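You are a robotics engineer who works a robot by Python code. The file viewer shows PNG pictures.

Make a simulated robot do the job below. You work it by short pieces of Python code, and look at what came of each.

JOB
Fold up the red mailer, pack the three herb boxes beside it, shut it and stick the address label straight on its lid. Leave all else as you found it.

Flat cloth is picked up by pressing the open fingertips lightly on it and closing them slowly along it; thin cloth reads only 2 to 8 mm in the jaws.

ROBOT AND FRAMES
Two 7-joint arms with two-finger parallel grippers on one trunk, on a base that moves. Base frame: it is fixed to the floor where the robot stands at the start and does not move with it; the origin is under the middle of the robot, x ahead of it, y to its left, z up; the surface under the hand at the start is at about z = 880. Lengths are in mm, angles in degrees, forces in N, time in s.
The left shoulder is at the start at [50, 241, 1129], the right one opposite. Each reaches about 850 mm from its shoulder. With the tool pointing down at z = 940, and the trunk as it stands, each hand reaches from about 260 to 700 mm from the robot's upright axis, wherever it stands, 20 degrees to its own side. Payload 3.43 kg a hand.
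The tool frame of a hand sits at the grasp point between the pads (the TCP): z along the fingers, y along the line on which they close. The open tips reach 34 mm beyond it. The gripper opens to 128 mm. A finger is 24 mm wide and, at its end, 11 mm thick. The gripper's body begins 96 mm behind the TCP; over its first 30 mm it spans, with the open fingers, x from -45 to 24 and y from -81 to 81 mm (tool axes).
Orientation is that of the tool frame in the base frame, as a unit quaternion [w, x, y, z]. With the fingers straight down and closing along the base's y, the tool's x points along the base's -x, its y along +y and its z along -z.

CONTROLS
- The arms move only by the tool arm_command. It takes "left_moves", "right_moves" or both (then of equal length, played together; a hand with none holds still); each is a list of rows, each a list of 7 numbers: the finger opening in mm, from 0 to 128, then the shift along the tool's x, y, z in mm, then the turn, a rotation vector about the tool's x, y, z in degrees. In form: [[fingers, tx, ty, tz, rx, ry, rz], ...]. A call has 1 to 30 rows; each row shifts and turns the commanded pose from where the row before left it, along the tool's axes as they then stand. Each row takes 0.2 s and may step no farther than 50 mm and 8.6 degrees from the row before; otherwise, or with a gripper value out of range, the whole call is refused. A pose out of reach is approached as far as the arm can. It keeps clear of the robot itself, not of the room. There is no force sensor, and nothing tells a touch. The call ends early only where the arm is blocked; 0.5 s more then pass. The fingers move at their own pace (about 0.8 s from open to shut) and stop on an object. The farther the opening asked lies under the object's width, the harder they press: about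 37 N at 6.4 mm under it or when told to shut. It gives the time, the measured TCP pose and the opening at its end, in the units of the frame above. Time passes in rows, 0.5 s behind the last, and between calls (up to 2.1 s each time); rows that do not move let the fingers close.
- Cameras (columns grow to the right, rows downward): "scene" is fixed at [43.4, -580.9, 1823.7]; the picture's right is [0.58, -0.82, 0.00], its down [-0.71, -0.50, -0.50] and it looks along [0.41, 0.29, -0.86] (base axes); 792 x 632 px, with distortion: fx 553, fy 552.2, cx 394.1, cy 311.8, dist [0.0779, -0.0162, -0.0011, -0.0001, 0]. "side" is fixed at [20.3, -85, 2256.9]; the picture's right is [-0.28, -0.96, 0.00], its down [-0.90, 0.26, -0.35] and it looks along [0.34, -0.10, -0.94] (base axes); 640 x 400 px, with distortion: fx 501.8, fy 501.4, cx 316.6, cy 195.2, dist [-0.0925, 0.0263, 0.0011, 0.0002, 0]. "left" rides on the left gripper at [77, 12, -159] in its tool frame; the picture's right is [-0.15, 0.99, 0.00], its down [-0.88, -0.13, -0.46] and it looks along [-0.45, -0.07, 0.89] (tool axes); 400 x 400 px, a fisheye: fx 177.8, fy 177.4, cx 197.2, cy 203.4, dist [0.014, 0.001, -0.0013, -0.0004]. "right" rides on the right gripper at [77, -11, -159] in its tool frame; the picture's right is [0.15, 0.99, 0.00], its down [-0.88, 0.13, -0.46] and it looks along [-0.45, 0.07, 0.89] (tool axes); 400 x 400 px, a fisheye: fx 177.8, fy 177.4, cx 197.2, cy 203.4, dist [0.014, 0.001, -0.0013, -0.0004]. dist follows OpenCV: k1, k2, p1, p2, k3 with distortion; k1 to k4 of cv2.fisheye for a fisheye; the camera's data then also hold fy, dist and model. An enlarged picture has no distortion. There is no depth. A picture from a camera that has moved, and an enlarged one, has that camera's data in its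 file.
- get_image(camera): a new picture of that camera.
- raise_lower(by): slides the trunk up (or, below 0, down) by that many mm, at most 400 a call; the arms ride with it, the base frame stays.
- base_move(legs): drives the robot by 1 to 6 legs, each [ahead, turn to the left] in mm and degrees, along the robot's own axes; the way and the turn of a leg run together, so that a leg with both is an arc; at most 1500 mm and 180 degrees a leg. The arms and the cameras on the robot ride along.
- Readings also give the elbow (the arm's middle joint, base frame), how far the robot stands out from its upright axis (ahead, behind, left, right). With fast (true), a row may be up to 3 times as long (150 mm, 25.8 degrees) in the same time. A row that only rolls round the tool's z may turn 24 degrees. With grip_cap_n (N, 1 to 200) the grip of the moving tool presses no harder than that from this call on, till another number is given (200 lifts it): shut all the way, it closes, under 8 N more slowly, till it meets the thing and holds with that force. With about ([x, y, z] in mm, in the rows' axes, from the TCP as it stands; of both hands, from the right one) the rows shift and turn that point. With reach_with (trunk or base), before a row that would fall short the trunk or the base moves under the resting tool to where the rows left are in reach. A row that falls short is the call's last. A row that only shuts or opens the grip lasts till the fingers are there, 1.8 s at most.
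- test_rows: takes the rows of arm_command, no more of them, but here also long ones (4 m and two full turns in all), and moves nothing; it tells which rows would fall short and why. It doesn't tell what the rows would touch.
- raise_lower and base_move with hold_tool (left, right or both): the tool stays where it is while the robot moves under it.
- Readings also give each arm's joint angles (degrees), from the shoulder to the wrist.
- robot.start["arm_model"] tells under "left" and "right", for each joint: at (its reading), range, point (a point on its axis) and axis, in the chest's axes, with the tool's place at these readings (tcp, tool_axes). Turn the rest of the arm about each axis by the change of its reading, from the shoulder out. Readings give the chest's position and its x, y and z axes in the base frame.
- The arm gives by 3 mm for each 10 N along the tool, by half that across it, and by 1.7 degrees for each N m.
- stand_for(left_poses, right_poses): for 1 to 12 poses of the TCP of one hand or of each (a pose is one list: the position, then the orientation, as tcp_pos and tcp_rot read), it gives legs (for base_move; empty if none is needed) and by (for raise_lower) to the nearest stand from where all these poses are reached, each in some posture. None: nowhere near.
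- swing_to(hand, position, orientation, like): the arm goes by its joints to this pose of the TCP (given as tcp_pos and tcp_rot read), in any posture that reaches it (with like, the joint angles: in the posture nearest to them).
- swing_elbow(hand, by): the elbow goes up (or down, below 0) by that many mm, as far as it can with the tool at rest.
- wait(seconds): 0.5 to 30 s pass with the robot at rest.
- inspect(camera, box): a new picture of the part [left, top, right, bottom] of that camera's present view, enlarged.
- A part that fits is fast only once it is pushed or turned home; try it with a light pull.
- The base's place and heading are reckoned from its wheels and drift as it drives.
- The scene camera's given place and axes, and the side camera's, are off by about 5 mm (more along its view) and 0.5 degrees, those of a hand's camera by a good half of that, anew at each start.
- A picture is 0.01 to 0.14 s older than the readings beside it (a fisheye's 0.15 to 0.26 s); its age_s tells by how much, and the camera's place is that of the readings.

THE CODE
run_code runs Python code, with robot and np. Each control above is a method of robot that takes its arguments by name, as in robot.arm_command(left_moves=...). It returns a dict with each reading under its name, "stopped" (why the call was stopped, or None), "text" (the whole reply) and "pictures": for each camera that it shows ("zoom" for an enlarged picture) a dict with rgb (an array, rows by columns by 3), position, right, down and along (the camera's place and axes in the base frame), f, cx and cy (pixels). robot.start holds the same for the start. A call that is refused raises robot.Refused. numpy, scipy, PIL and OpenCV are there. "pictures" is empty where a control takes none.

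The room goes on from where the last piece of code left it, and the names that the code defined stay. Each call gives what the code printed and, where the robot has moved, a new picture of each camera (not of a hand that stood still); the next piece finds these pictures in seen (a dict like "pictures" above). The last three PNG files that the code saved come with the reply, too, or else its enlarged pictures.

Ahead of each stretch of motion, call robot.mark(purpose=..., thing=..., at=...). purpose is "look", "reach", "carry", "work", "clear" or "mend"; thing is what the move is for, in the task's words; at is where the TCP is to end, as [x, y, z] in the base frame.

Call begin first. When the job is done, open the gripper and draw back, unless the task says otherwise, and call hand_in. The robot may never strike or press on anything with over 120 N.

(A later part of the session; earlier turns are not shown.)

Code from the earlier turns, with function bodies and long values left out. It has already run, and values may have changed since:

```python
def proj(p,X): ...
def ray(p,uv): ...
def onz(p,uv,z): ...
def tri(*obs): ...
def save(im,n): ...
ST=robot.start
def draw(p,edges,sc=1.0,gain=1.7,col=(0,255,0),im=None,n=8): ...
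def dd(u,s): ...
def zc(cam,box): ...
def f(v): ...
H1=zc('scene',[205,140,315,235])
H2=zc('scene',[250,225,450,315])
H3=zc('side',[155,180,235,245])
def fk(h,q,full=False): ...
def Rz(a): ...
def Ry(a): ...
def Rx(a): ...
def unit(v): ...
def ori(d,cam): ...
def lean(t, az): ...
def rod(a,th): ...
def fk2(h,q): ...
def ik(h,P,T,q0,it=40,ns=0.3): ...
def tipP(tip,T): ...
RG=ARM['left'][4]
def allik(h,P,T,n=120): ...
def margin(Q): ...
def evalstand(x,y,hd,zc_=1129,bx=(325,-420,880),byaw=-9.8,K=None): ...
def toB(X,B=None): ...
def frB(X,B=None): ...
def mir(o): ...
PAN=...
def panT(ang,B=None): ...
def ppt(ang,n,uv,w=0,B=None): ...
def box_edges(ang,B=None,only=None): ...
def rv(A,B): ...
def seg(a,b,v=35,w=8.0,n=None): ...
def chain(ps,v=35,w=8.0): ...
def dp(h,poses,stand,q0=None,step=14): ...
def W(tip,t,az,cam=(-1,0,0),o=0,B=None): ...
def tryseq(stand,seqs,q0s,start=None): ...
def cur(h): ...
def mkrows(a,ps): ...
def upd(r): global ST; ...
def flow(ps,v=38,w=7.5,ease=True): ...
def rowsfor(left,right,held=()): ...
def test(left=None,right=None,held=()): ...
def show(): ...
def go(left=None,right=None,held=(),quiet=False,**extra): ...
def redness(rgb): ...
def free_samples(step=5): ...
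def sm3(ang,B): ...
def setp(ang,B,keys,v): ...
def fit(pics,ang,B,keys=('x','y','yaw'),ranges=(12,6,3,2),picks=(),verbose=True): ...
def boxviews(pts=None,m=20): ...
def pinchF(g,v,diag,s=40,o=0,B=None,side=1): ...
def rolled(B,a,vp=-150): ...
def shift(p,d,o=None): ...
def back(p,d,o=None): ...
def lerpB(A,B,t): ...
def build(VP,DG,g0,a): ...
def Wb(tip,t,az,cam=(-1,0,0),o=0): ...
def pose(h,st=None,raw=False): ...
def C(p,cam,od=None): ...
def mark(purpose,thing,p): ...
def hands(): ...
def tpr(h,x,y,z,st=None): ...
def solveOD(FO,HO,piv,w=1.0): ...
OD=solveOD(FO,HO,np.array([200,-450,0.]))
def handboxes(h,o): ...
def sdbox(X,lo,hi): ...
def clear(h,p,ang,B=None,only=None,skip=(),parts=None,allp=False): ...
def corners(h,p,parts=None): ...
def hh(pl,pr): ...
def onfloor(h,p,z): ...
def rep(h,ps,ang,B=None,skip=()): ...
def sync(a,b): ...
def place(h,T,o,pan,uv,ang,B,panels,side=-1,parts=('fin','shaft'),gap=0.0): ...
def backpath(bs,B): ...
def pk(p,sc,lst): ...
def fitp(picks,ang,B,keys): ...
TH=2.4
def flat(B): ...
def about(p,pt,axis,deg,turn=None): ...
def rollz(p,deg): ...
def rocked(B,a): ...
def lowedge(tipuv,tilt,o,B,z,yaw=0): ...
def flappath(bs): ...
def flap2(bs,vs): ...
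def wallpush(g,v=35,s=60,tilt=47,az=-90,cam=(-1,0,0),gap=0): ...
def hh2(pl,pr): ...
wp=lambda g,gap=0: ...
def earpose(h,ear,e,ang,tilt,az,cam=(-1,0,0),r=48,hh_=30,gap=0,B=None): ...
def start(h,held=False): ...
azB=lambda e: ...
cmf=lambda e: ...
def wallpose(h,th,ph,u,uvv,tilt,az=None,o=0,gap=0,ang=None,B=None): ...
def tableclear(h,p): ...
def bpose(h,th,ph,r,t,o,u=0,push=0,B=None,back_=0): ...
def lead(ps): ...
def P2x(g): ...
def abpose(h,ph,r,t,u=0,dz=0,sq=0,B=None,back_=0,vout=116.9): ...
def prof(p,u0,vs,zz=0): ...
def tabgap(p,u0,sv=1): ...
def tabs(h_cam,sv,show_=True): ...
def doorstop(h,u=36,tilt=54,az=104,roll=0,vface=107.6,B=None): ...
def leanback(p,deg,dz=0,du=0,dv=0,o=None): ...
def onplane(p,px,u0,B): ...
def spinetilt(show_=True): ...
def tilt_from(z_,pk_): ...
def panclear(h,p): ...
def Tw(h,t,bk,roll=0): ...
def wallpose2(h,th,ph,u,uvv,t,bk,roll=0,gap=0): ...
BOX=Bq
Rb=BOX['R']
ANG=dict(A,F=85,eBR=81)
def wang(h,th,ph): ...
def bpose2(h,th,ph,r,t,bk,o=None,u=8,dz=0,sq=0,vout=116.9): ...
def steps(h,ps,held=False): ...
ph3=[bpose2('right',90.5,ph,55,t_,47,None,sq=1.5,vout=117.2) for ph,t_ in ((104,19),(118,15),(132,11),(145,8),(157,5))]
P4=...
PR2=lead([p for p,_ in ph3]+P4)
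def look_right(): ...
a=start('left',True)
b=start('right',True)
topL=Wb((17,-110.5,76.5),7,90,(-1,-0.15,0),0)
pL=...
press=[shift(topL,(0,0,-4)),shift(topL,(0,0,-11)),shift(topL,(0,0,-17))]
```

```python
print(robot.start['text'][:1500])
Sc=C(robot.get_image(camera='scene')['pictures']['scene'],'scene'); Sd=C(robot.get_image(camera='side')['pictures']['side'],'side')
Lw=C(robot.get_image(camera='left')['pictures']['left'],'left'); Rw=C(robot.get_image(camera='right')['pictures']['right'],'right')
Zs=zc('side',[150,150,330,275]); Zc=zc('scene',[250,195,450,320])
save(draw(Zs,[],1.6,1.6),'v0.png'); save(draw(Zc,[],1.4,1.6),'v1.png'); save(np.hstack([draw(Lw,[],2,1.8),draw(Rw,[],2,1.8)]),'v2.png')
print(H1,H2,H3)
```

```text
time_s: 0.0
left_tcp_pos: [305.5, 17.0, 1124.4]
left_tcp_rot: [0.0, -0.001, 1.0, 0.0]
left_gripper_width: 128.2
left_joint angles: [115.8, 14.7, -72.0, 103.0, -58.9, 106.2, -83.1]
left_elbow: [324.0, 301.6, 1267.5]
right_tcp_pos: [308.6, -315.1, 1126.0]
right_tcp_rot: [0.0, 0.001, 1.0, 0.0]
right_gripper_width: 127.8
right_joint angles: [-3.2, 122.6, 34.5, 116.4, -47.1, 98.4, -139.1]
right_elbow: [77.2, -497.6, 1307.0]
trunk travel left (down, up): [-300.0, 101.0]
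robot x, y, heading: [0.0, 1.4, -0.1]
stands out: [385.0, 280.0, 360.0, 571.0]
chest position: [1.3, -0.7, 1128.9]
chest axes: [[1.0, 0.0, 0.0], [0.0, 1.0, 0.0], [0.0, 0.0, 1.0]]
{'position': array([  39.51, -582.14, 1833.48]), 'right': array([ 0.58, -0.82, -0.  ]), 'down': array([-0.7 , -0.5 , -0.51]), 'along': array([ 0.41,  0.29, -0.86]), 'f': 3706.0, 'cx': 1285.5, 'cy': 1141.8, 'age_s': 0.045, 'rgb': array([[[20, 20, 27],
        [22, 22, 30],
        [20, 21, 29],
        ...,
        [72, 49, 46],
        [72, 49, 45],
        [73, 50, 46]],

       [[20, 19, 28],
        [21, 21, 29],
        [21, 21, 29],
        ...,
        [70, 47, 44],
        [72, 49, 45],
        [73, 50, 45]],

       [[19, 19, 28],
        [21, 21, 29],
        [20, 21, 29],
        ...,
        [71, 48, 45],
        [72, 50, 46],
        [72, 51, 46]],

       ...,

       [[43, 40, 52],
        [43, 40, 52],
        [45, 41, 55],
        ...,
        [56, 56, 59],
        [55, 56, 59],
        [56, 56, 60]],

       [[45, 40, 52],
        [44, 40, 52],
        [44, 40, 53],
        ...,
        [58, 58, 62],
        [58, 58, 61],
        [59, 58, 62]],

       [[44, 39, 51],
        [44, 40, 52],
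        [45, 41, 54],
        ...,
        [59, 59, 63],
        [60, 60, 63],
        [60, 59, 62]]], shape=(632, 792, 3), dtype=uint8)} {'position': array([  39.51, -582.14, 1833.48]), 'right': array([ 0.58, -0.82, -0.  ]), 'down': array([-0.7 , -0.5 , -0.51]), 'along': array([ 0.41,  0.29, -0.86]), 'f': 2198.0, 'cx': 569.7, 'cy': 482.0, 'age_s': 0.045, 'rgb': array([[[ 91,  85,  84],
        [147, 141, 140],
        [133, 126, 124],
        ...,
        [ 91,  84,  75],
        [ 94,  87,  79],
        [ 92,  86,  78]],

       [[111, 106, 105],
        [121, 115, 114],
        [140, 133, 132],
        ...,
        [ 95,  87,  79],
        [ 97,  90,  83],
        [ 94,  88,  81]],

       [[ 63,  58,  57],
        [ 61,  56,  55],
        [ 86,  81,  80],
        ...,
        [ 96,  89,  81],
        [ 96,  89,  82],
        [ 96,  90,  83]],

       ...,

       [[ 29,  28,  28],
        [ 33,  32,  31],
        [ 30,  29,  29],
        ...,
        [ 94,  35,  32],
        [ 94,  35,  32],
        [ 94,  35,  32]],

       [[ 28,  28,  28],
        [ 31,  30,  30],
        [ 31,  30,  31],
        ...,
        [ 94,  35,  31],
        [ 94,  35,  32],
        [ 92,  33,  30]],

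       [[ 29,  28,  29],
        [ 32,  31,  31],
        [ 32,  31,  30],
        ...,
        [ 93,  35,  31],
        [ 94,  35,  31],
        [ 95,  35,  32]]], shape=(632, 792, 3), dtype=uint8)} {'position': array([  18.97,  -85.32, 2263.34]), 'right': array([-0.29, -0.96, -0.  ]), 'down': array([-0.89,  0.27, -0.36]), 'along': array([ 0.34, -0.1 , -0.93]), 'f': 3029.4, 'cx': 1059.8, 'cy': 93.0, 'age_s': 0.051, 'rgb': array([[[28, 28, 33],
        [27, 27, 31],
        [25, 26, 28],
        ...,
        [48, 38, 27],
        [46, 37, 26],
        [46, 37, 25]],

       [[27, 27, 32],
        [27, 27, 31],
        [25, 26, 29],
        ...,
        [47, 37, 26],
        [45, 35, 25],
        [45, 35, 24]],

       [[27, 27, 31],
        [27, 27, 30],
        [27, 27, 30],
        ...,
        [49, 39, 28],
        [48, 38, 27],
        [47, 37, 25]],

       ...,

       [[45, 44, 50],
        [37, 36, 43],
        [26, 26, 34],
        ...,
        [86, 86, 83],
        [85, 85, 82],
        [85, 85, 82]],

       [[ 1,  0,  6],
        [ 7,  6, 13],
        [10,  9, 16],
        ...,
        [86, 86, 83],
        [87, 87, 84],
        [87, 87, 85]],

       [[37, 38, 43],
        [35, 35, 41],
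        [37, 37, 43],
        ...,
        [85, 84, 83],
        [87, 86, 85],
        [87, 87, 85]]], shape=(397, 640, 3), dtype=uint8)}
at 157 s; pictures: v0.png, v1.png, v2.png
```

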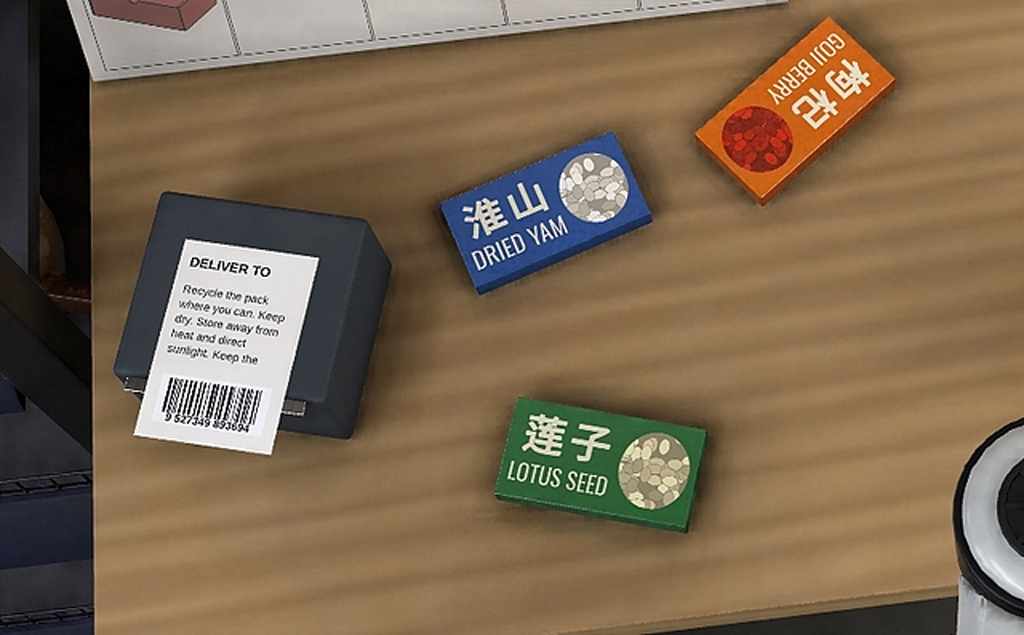

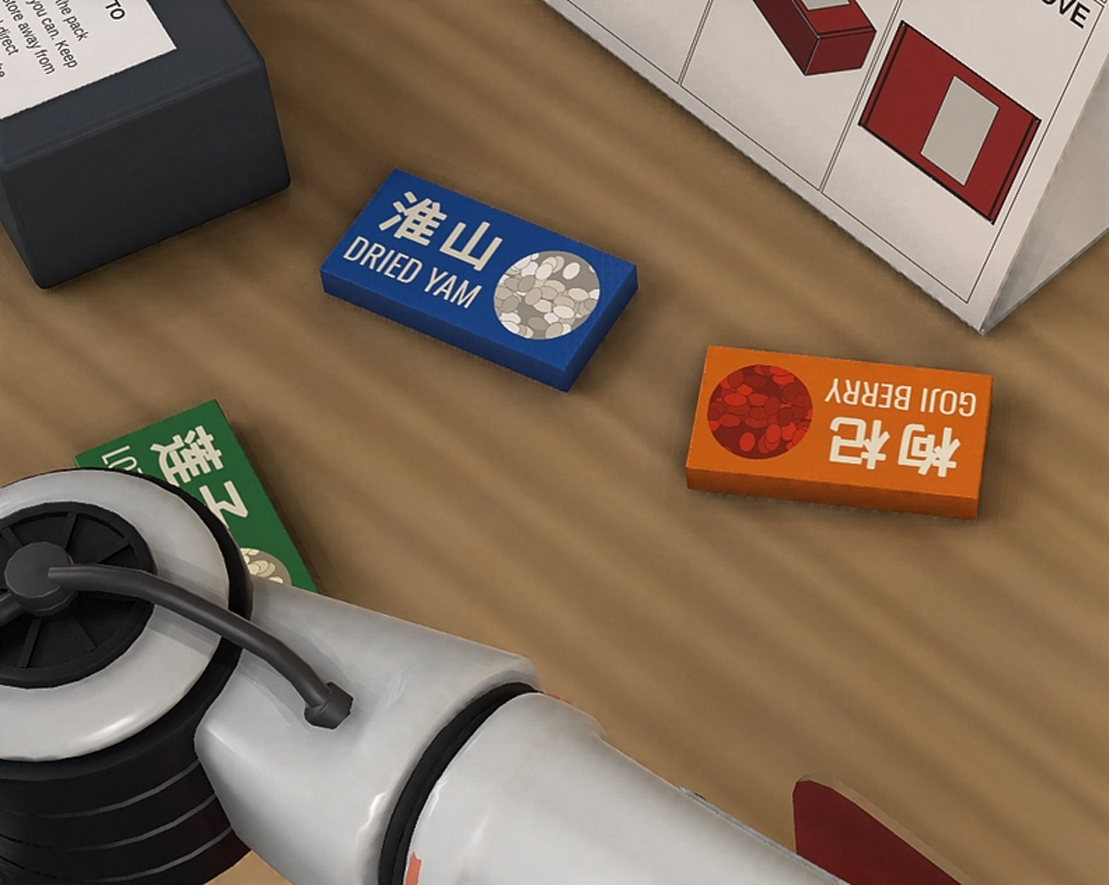

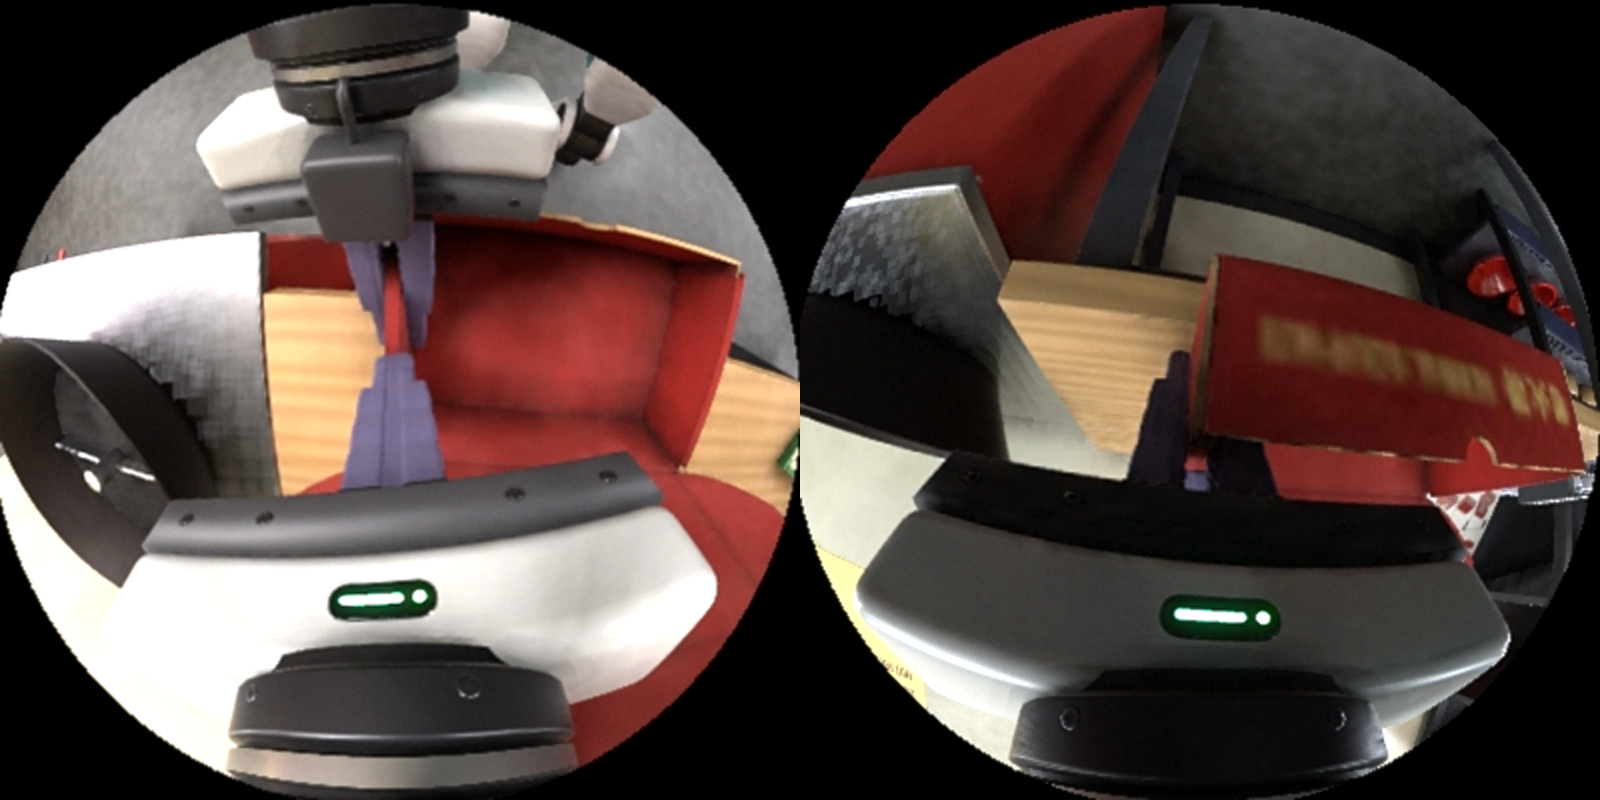

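```python
import inspect as _ins, types
ok=0
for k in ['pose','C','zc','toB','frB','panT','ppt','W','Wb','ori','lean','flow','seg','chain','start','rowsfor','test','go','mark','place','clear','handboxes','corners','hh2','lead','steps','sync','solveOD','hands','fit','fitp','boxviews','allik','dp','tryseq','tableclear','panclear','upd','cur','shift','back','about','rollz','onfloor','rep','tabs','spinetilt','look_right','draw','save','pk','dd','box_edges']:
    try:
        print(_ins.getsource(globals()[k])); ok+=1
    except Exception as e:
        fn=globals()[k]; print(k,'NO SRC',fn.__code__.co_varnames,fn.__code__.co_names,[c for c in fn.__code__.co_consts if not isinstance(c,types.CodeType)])
print(PAN)
print(ANG,BOX,OD)
```

```text
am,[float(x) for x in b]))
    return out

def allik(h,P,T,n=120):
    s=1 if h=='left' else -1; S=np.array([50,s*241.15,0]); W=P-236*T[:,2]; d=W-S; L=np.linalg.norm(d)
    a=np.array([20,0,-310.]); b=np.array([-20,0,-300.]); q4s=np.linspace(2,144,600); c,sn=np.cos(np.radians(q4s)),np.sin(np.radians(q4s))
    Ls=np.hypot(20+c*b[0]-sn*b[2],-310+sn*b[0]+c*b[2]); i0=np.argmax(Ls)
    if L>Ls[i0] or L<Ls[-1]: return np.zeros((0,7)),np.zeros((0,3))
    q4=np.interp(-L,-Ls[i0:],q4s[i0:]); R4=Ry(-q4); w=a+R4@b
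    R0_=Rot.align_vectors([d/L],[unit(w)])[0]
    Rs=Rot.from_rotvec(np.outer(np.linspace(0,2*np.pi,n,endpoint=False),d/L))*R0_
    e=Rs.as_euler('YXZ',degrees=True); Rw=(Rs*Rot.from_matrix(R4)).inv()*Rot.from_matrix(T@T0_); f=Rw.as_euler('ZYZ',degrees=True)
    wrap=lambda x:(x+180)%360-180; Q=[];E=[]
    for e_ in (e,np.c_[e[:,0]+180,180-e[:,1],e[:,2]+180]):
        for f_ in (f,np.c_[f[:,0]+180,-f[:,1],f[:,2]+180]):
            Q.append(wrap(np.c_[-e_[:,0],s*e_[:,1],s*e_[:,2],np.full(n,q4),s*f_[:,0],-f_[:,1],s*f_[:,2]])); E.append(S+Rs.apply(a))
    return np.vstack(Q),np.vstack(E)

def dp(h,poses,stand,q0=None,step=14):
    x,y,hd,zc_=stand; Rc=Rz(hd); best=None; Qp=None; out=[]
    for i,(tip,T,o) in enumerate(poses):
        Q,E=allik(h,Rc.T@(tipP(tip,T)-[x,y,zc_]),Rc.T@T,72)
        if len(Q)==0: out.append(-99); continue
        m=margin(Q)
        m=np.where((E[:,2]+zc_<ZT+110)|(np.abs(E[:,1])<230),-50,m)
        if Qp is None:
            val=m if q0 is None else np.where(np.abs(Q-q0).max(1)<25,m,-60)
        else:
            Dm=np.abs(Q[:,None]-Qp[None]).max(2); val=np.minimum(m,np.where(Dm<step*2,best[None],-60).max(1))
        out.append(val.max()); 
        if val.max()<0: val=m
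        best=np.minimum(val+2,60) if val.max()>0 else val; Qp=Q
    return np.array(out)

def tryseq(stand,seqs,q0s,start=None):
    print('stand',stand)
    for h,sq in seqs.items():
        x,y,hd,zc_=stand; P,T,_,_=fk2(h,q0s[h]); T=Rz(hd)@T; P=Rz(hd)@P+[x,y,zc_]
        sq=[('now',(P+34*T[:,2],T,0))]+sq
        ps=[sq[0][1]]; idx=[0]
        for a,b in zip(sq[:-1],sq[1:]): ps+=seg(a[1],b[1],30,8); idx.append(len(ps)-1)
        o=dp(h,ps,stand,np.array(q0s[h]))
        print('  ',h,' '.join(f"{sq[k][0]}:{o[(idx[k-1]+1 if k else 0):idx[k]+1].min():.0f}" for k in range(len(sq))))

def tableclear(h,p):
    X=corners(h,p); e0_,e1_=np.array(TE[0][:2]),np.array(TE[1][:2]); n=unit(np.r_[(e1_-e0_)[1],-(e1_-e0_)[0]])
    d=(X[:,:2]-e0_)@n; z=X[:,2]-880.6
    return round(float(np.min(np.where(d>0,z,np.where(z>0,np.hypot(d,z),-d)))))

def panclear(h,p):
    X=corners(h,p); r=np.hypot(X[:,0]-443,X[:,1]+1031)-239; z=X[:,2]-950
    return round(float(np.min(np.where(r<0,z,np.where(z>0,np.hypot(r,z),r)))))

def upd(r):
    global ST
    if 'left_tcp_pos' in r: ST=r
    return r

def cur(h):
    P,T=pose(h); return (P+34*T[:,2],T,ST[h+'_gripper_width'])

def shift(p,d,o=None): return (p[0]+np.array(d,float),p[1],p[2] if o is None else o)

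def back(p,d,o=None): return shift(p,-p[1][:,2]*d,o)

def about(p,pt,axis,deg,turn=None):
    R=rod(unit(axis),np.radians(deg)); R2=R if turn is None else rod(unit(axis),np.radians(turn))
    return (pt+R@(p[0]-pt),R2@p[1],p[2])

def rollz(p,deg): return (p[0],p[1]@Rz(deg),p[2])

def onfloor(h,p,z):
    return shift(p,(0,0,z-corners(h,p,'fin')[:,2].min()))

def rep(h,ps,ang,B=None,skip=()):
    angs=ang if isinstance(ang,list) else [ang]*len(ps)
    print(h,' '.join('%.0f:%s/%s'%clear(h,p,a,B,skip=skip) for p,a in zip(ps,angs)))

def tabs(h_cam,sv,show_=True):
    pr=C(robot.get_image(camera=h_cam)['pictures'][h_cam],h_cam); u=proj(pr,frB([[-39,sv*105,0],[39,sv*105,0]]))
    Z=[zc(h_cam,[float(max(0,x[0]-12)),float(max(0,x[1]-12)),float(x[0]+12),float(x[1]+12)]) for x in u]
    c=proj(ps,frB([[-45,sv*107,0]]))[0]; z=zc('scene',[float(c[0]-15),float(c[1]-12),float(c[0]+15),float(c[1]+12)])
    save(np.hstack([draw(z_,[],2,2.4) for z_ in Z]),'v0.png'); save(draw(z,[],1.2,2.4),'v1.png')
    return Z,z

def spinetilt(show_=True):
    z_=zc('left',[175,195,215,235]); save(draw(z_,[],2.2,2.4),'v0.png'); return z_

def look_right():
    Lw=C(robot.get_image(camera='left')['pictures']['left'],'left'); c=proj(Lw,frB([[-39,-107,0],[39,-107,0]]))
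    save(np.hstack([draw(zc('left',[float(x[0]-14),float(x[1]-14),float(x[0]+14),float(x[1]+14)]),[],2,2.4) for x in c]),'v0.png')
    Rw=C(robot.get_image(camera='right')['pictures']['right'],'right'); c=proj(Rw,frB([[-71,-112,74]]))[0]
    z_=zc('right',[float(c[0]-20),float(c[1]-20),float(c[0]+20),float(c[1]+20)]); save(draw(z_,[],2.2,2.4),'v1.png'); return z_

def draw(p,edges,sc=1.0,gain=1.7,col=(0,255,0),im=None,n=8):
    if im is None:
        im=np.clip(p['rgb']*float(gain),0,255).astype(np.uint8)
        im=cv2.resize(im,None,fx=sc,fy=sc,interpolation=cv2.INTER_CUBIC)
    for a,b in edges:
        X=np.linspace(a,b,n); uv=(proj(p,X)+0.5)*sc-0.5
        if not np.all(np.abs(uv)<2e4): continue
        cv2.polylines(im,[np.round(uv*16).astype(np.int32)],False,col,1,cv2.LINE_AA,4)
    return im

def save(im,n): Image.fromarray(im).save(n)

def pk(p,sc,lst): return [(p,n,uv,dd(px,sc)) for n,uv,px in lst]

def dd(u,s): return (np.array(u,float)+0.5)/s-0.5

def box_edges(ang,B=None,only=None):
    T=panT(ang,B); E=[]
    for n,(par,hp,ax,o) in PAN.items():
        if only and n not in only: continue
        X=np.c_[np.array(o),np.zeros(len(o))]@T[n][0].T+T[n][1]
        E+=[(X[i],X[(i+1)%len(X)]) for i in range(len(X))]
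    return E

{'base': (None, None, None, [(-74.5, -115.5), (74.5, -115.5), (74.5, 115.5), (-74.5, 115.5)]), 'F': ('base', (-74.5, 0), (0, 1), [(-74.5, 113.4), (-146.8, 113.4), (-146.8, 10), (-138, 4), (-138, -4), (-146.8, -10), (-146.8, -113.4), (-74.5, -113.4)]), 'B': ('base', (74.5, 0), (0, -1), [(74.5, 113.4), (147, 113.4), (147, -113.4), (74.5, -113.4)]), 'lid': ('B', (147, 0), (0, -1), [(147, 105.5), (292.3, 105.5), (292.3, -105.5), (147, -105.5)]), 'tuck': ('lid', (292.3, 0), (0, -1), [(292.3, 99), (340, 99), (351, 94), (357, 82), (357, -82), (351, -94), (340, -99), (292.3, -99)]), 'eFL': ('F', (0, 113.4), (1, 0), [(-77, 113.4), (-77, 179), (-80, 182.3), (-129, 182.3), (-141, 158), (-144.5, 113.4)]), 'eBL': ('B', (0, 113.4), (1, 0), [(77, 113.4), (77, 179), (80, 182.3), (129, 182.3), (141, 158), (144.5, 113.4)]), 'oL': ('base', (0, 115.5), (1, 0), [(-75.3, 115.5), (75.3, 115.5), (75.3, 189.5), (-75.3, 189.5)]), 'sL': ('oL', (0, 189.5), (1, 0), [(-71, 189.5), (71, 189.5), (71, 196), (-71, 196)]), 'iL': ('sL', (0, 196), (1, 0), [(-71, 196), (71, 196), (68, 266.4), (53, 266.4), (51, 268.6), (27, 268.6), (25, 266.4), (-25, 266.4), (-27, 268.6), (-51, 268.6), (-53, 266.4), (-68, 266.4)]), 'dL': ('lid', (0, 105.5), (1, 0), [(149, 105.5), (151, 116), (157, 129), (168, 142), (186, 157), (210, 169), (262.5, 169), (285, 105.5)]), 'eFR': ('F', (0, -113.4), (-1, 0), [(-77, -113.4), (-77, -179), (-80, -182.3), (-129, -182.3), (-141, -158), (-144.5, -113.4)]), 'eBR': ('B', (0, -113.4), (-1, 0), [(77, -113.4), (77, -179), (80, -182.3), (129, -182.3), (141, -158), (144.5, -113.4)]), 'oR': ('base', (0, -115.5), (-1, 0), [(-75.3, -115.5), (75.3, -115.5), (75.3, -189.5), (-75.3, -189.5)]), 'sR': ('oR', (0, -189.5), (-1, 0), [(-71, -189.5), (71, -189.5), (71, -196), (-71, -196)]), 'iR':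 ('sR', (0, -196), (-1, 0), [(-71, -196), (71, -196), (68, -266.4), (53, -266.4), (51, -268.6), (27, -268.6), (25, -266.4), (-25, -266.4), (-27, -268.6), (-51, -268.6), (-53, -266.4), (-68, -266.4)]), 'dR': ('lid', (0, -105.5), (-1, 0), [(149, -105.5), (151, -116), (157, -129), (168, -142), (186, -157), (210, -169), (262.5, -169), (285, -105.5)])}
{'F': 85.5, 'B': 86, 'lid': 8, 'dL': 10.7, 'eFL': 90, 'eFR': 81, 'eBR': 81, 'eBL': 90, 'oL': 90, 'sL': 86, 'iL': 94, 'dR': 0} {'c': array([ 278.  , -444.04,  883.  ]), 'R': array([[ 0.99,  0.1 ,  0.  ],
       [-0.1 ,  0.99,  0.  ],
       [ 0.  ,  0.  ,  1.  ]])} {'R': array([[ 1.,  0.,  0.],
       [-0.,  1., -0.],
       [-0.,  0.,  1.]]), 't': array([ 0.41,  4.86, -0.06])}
at 157 s; pictures: none, as the robot has not moved
```

```python
ANG.update(oR=90,sR=88,iR=92,eFR=90,eBR=90)
P_={c:C(robot.get_image(camera=c)['pictures'][c],c) for c in ('scene','side','left','right')}
save(draw(P_['scene'],[],1.6,1.7),'v0.png'); save(draw(P_['side'],[],2,1.7),'v1.png')
save(np.hstack([draw(P_[c],[],2,1.9) for c in ('left','right')]),'v2.png')
show(); print(ST.keys()); print(ST['text'])
```

```text
left: tip [ 283.45 -556.04  956.34] open 0.0 q [93.4, 0.3, -88.0, 69.2, -86.5, 85.6, -89.4] err [-0.21 -0.35 13.84] rot [0.62 0.07 0.09]
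right: tip [ 274.12 -557.86  899.53] open 9.5 q [48.1, 39.6, -70.5, 131.9, -163.2, 84.8, -113.2] err [-0.39 -1.15  1.78] rot [-0.11  0.05  0.31]
t 156.7 base [-157.2, -317.9, -18.7] chest [-156.0, -321.1, 1186.2]
dict_keys(['stopped', 'text', 'time_s', 'left_tcp_pos', 'left_tcp_rot', 'left_gripper_width', 'left_joint angles', 'left_elbow', 'right_tcp_pos', 'right_tcp_rot', 'right_gripper_width', 'right_joint angles', 'right_elbow', "left joints allow a turn about the tool's z of", 'trunk travel left (down, up)', 'robot x, y, heading', 'stands out', 'chest position', 'chest axes', 'pictures'])
time_s: 156.7
left_tcp_pos: [284.5, -555.9, 990.1]
left_tcp_rot: [-0.008, -0.023, 0.998, -0.066]
left_gripper_width: 0.0
left_joint angles: [93.4, 0.3, -88.0, 69.2, -86.5, 85.6, -89.4]
left_elbow: [259.0, -226.5, 1202.8]
right_tcp_pos: [250.0, -559.8, 922.8]
right_tcp_rot: [0.398, 0.048, 0.916, -0.018]
right_gripper_width: 9.5
right_joint angles: [48.1, 39.6, -70.5, 131.9, -163.2, 84.8, -113.2]
right_elbow: [-62.3, -800.5, 1024.3]
left joints allow a turn about the tool's z of: [80.0, -260.0]
trunk travel left (down, up): [-356.0, 45.0]
robot x, y, heading: [-157.2, -317.9, -18.7]
stands out: [535.0, 280.0, 293.0, 490.0]
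chest position: [-156.0, -321.1, 1186.2]
chest axes: [[0.946, -0.3241, 0.0025], [0.3241, 0.946, -0.0007], [-0.0021, 0.0015, 1.0]]
at 157 s; pictures: v0.png, v1.png, v2.png
```

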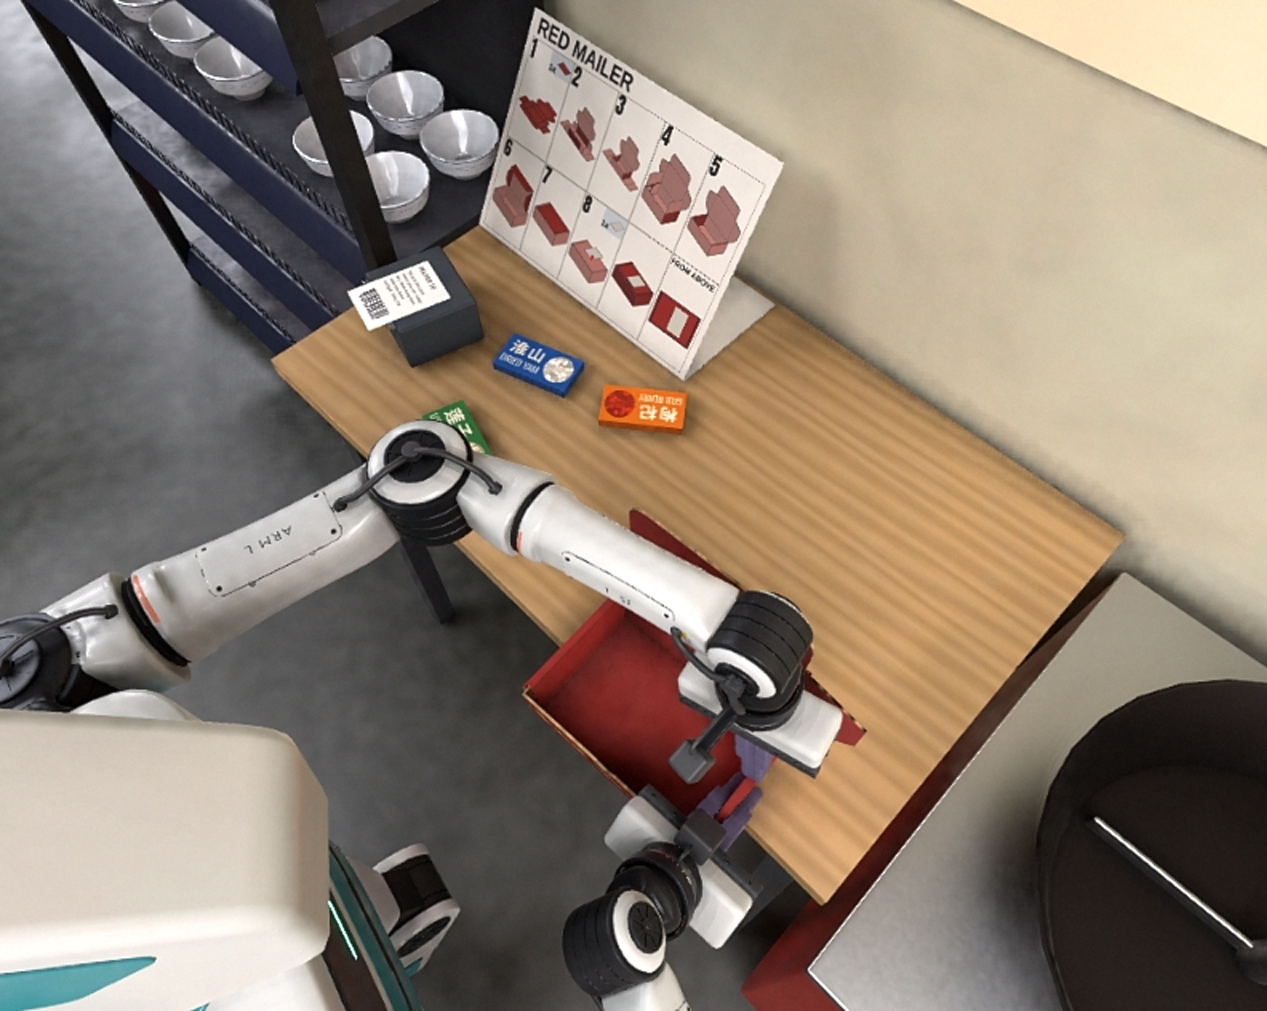

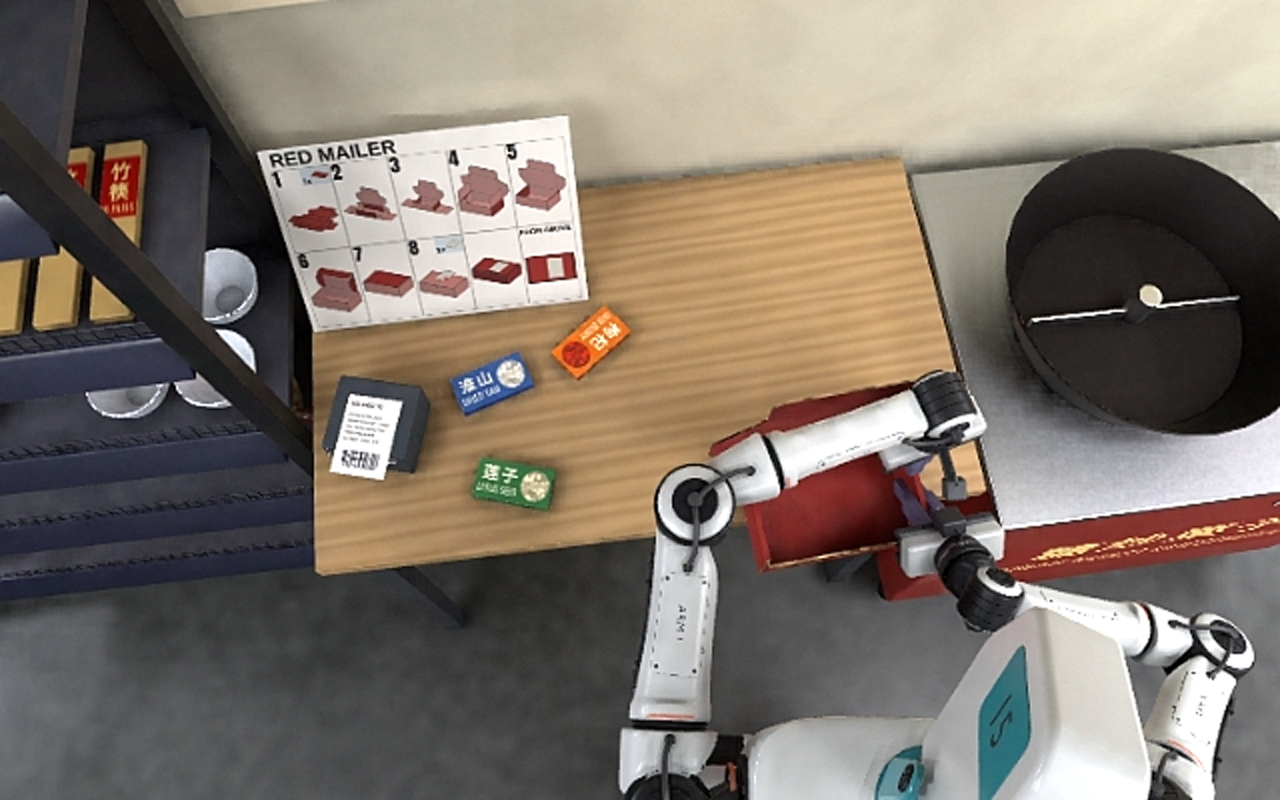

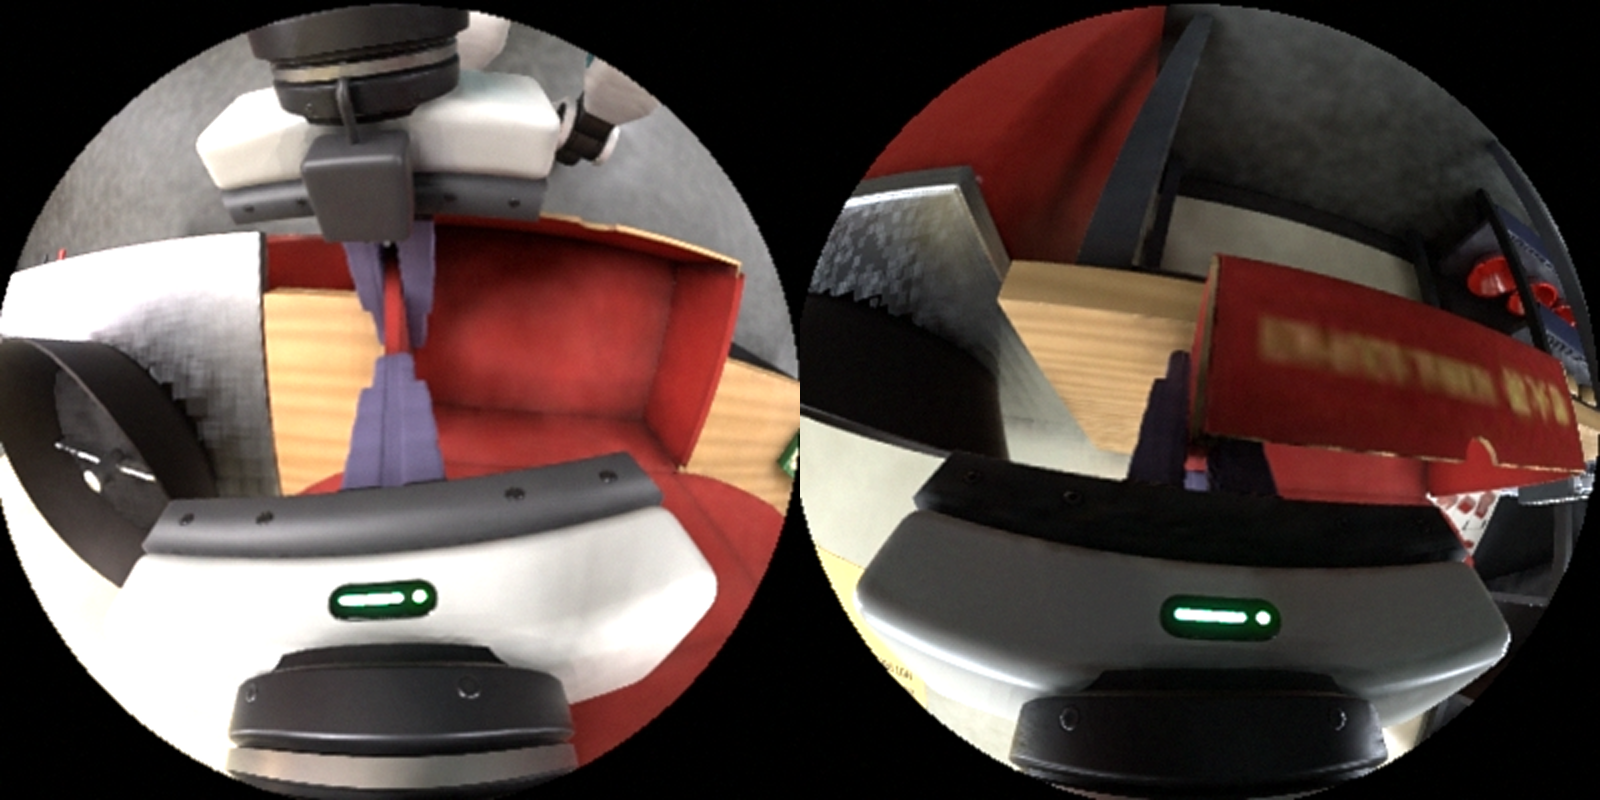

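```python
z1=zc('scene',[295,85,385,185]); z2=zc('scene',[360,140,455,235]); z3=zc('side',[150,105,300,170])
save(draw(z1,[],1.3,1.5),'v0.png'); save(draw(z2,[],1.3,1.5),'v1.png'); save(draw(z3,[],2,1.5),'v2.png')
```

```text
at 157 s; pictures: v0.png, v1.png, v2.png
```

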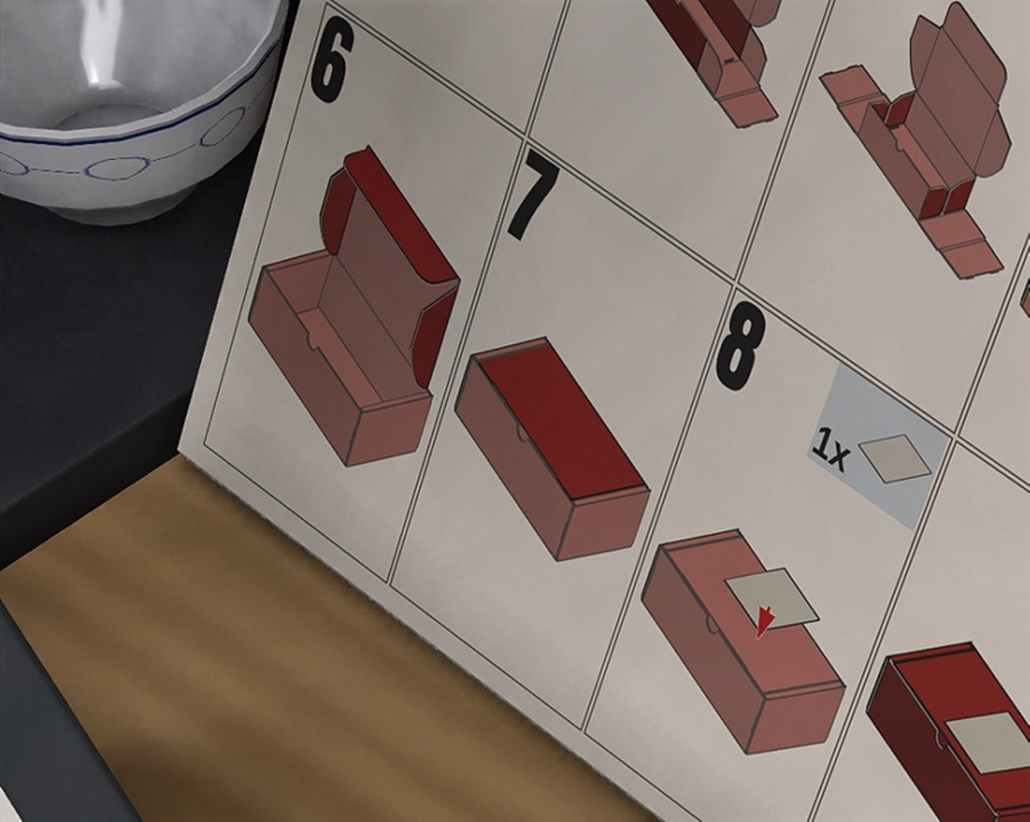

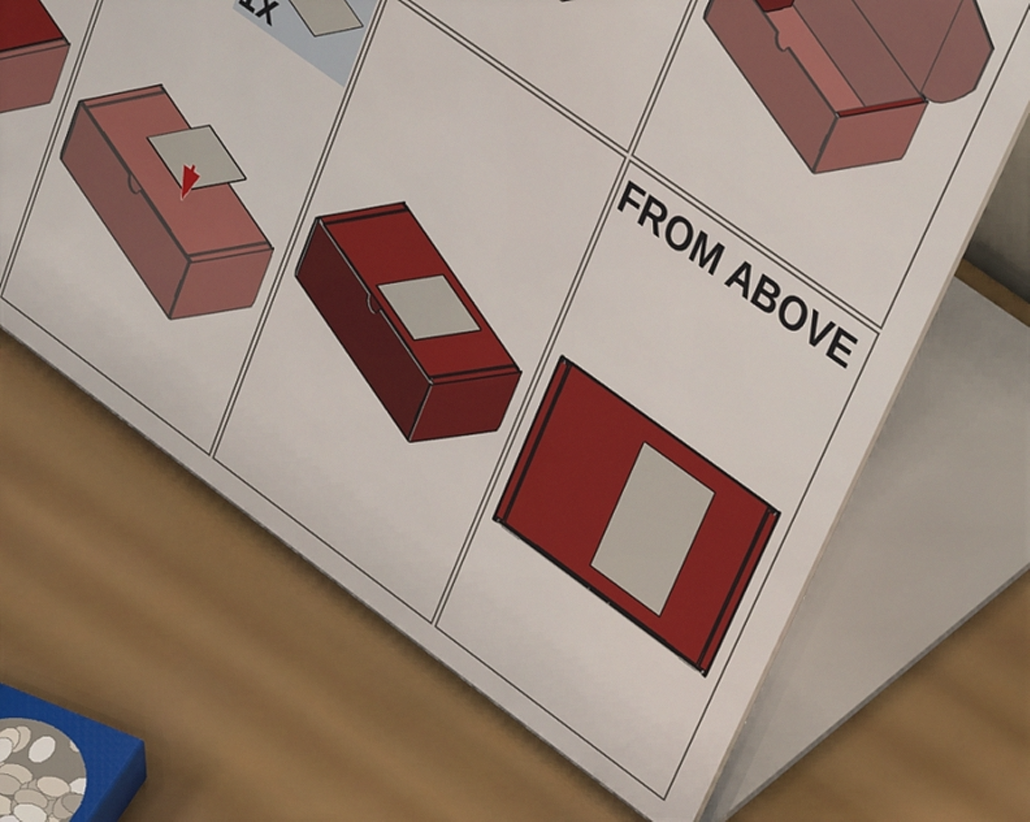

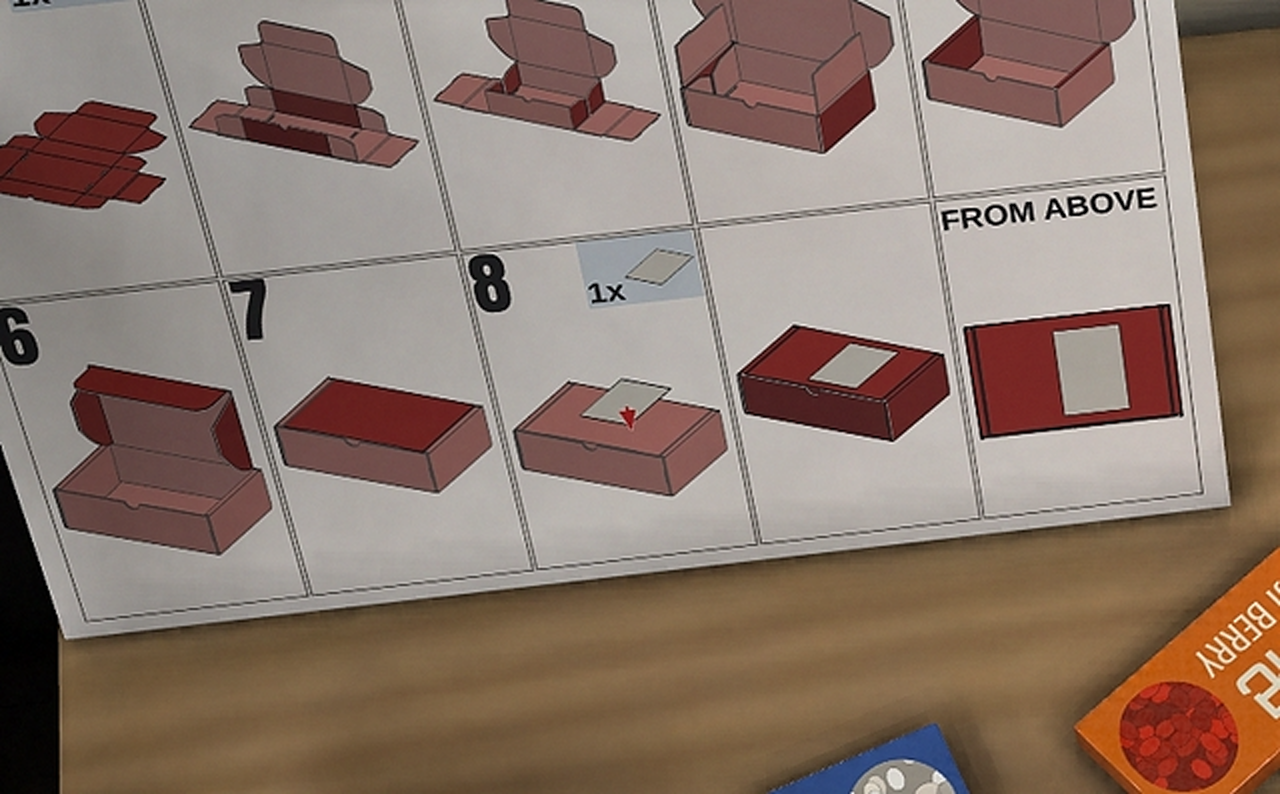

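```python
print(robot.start['stands out'], TH, RG.T)
s_,c_=Zs,Zc
G=[(519,397),(707,430),(687,527),(496,493)]; Bl=[(442,203),(613,131),(650,212),(478,284)]; Or=[(696,133),(830,17),(894,76),(761,198)]
Blc=[(397,169),(637,266),(567,372),(321,268)]; Orc=[(709,346),(992,376),(978,498),(687,469)]
for a,b in zip(Bl,Blc): print('blue',tri((Zs,dd(a,1.6)),(Zc,dd(b,1.4))))
for a,b in zip(Or,Orc): print('orange',tri((Zs,dd(a,1.6)),(Zc,dd(b,1.4))))
for top,bot in (((567,372),(568,392)),((978,498),(977,518))):
    X=onz(Zc,dd(bot,1.4),880.6); o,d=ray(Zc,dd(top,1.4)); t=((X-o)[:2]@d[:2])/(d[:2]@d[:2]); print(X,o+t*d)
for px in [(420,848),(458,905),(400,965),(365,875)]:
    print(px,[onz(P_['scene'],dd(px,1.6),z).round() for z in (50,150,250)])
z1=zc('scene',[190,480,330,620]); save(draw(z1,[],1.2,2.2),'v0.png')
z2=zc('side',[330,240,520,400]); save(draw(z2,[],1.5,2.2),'v1.png')
```

```text
[385.0, 280.0, 360.0, 571.0] 2.4 [[ -66.  -23. -147.    2. -164. -115. -172.]
 [ 170.  147.  147.  144.  164.  115.  172.]]
blue (array([614.26,  21.33, 896.48]), [0.3, 0.3])
blue (array([630.23, -85.66, 895.66]), [0.3, 0.3])
blue (array([574.97, -93.62, 893.35]), [0.2, 0.2])
blue (array([557.89,  12.7 , 898.06]), [0.3, 0.3])
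orange (array([ 614.22, -132.21,  896.78]), [0.1, 0.1])
orange (array([ 663.97, -228.82,  897.62]), [0.2, 0.2])
orange (array([ 616.44, -254.7 ,  894.44]), [0.4, 0.4])
orange (array([ 564.65, -158.08,  893.64]), [0.1, 0.1])
[575.   -93.18 880.6 ] [575.29 -93.5  893.1 ]
[ 616.7  -254.56  880.6 ] [ 616.57 -254.33  893.56]
(420, 848) [array([ 48., -89.,  50.]), array([  48., -116.,  150.]), array([  47., -144.,  250.])]
(458, 905) [array([  17., -211.,   50.]), array([  18., -232.,  150.]), array([  19., -253.,  250.])]
(400, 965) [array([-112., -190.,   50.]), array([-103., -212.,  150.]), array([ -95., -234.,  250.])]
(365, 875) [array([-43., -37.,  50.]), array([-38., -68., 150.]), array([-34., -98., 250.])]
at 157 s; pictures: v0.png, v1.png
```

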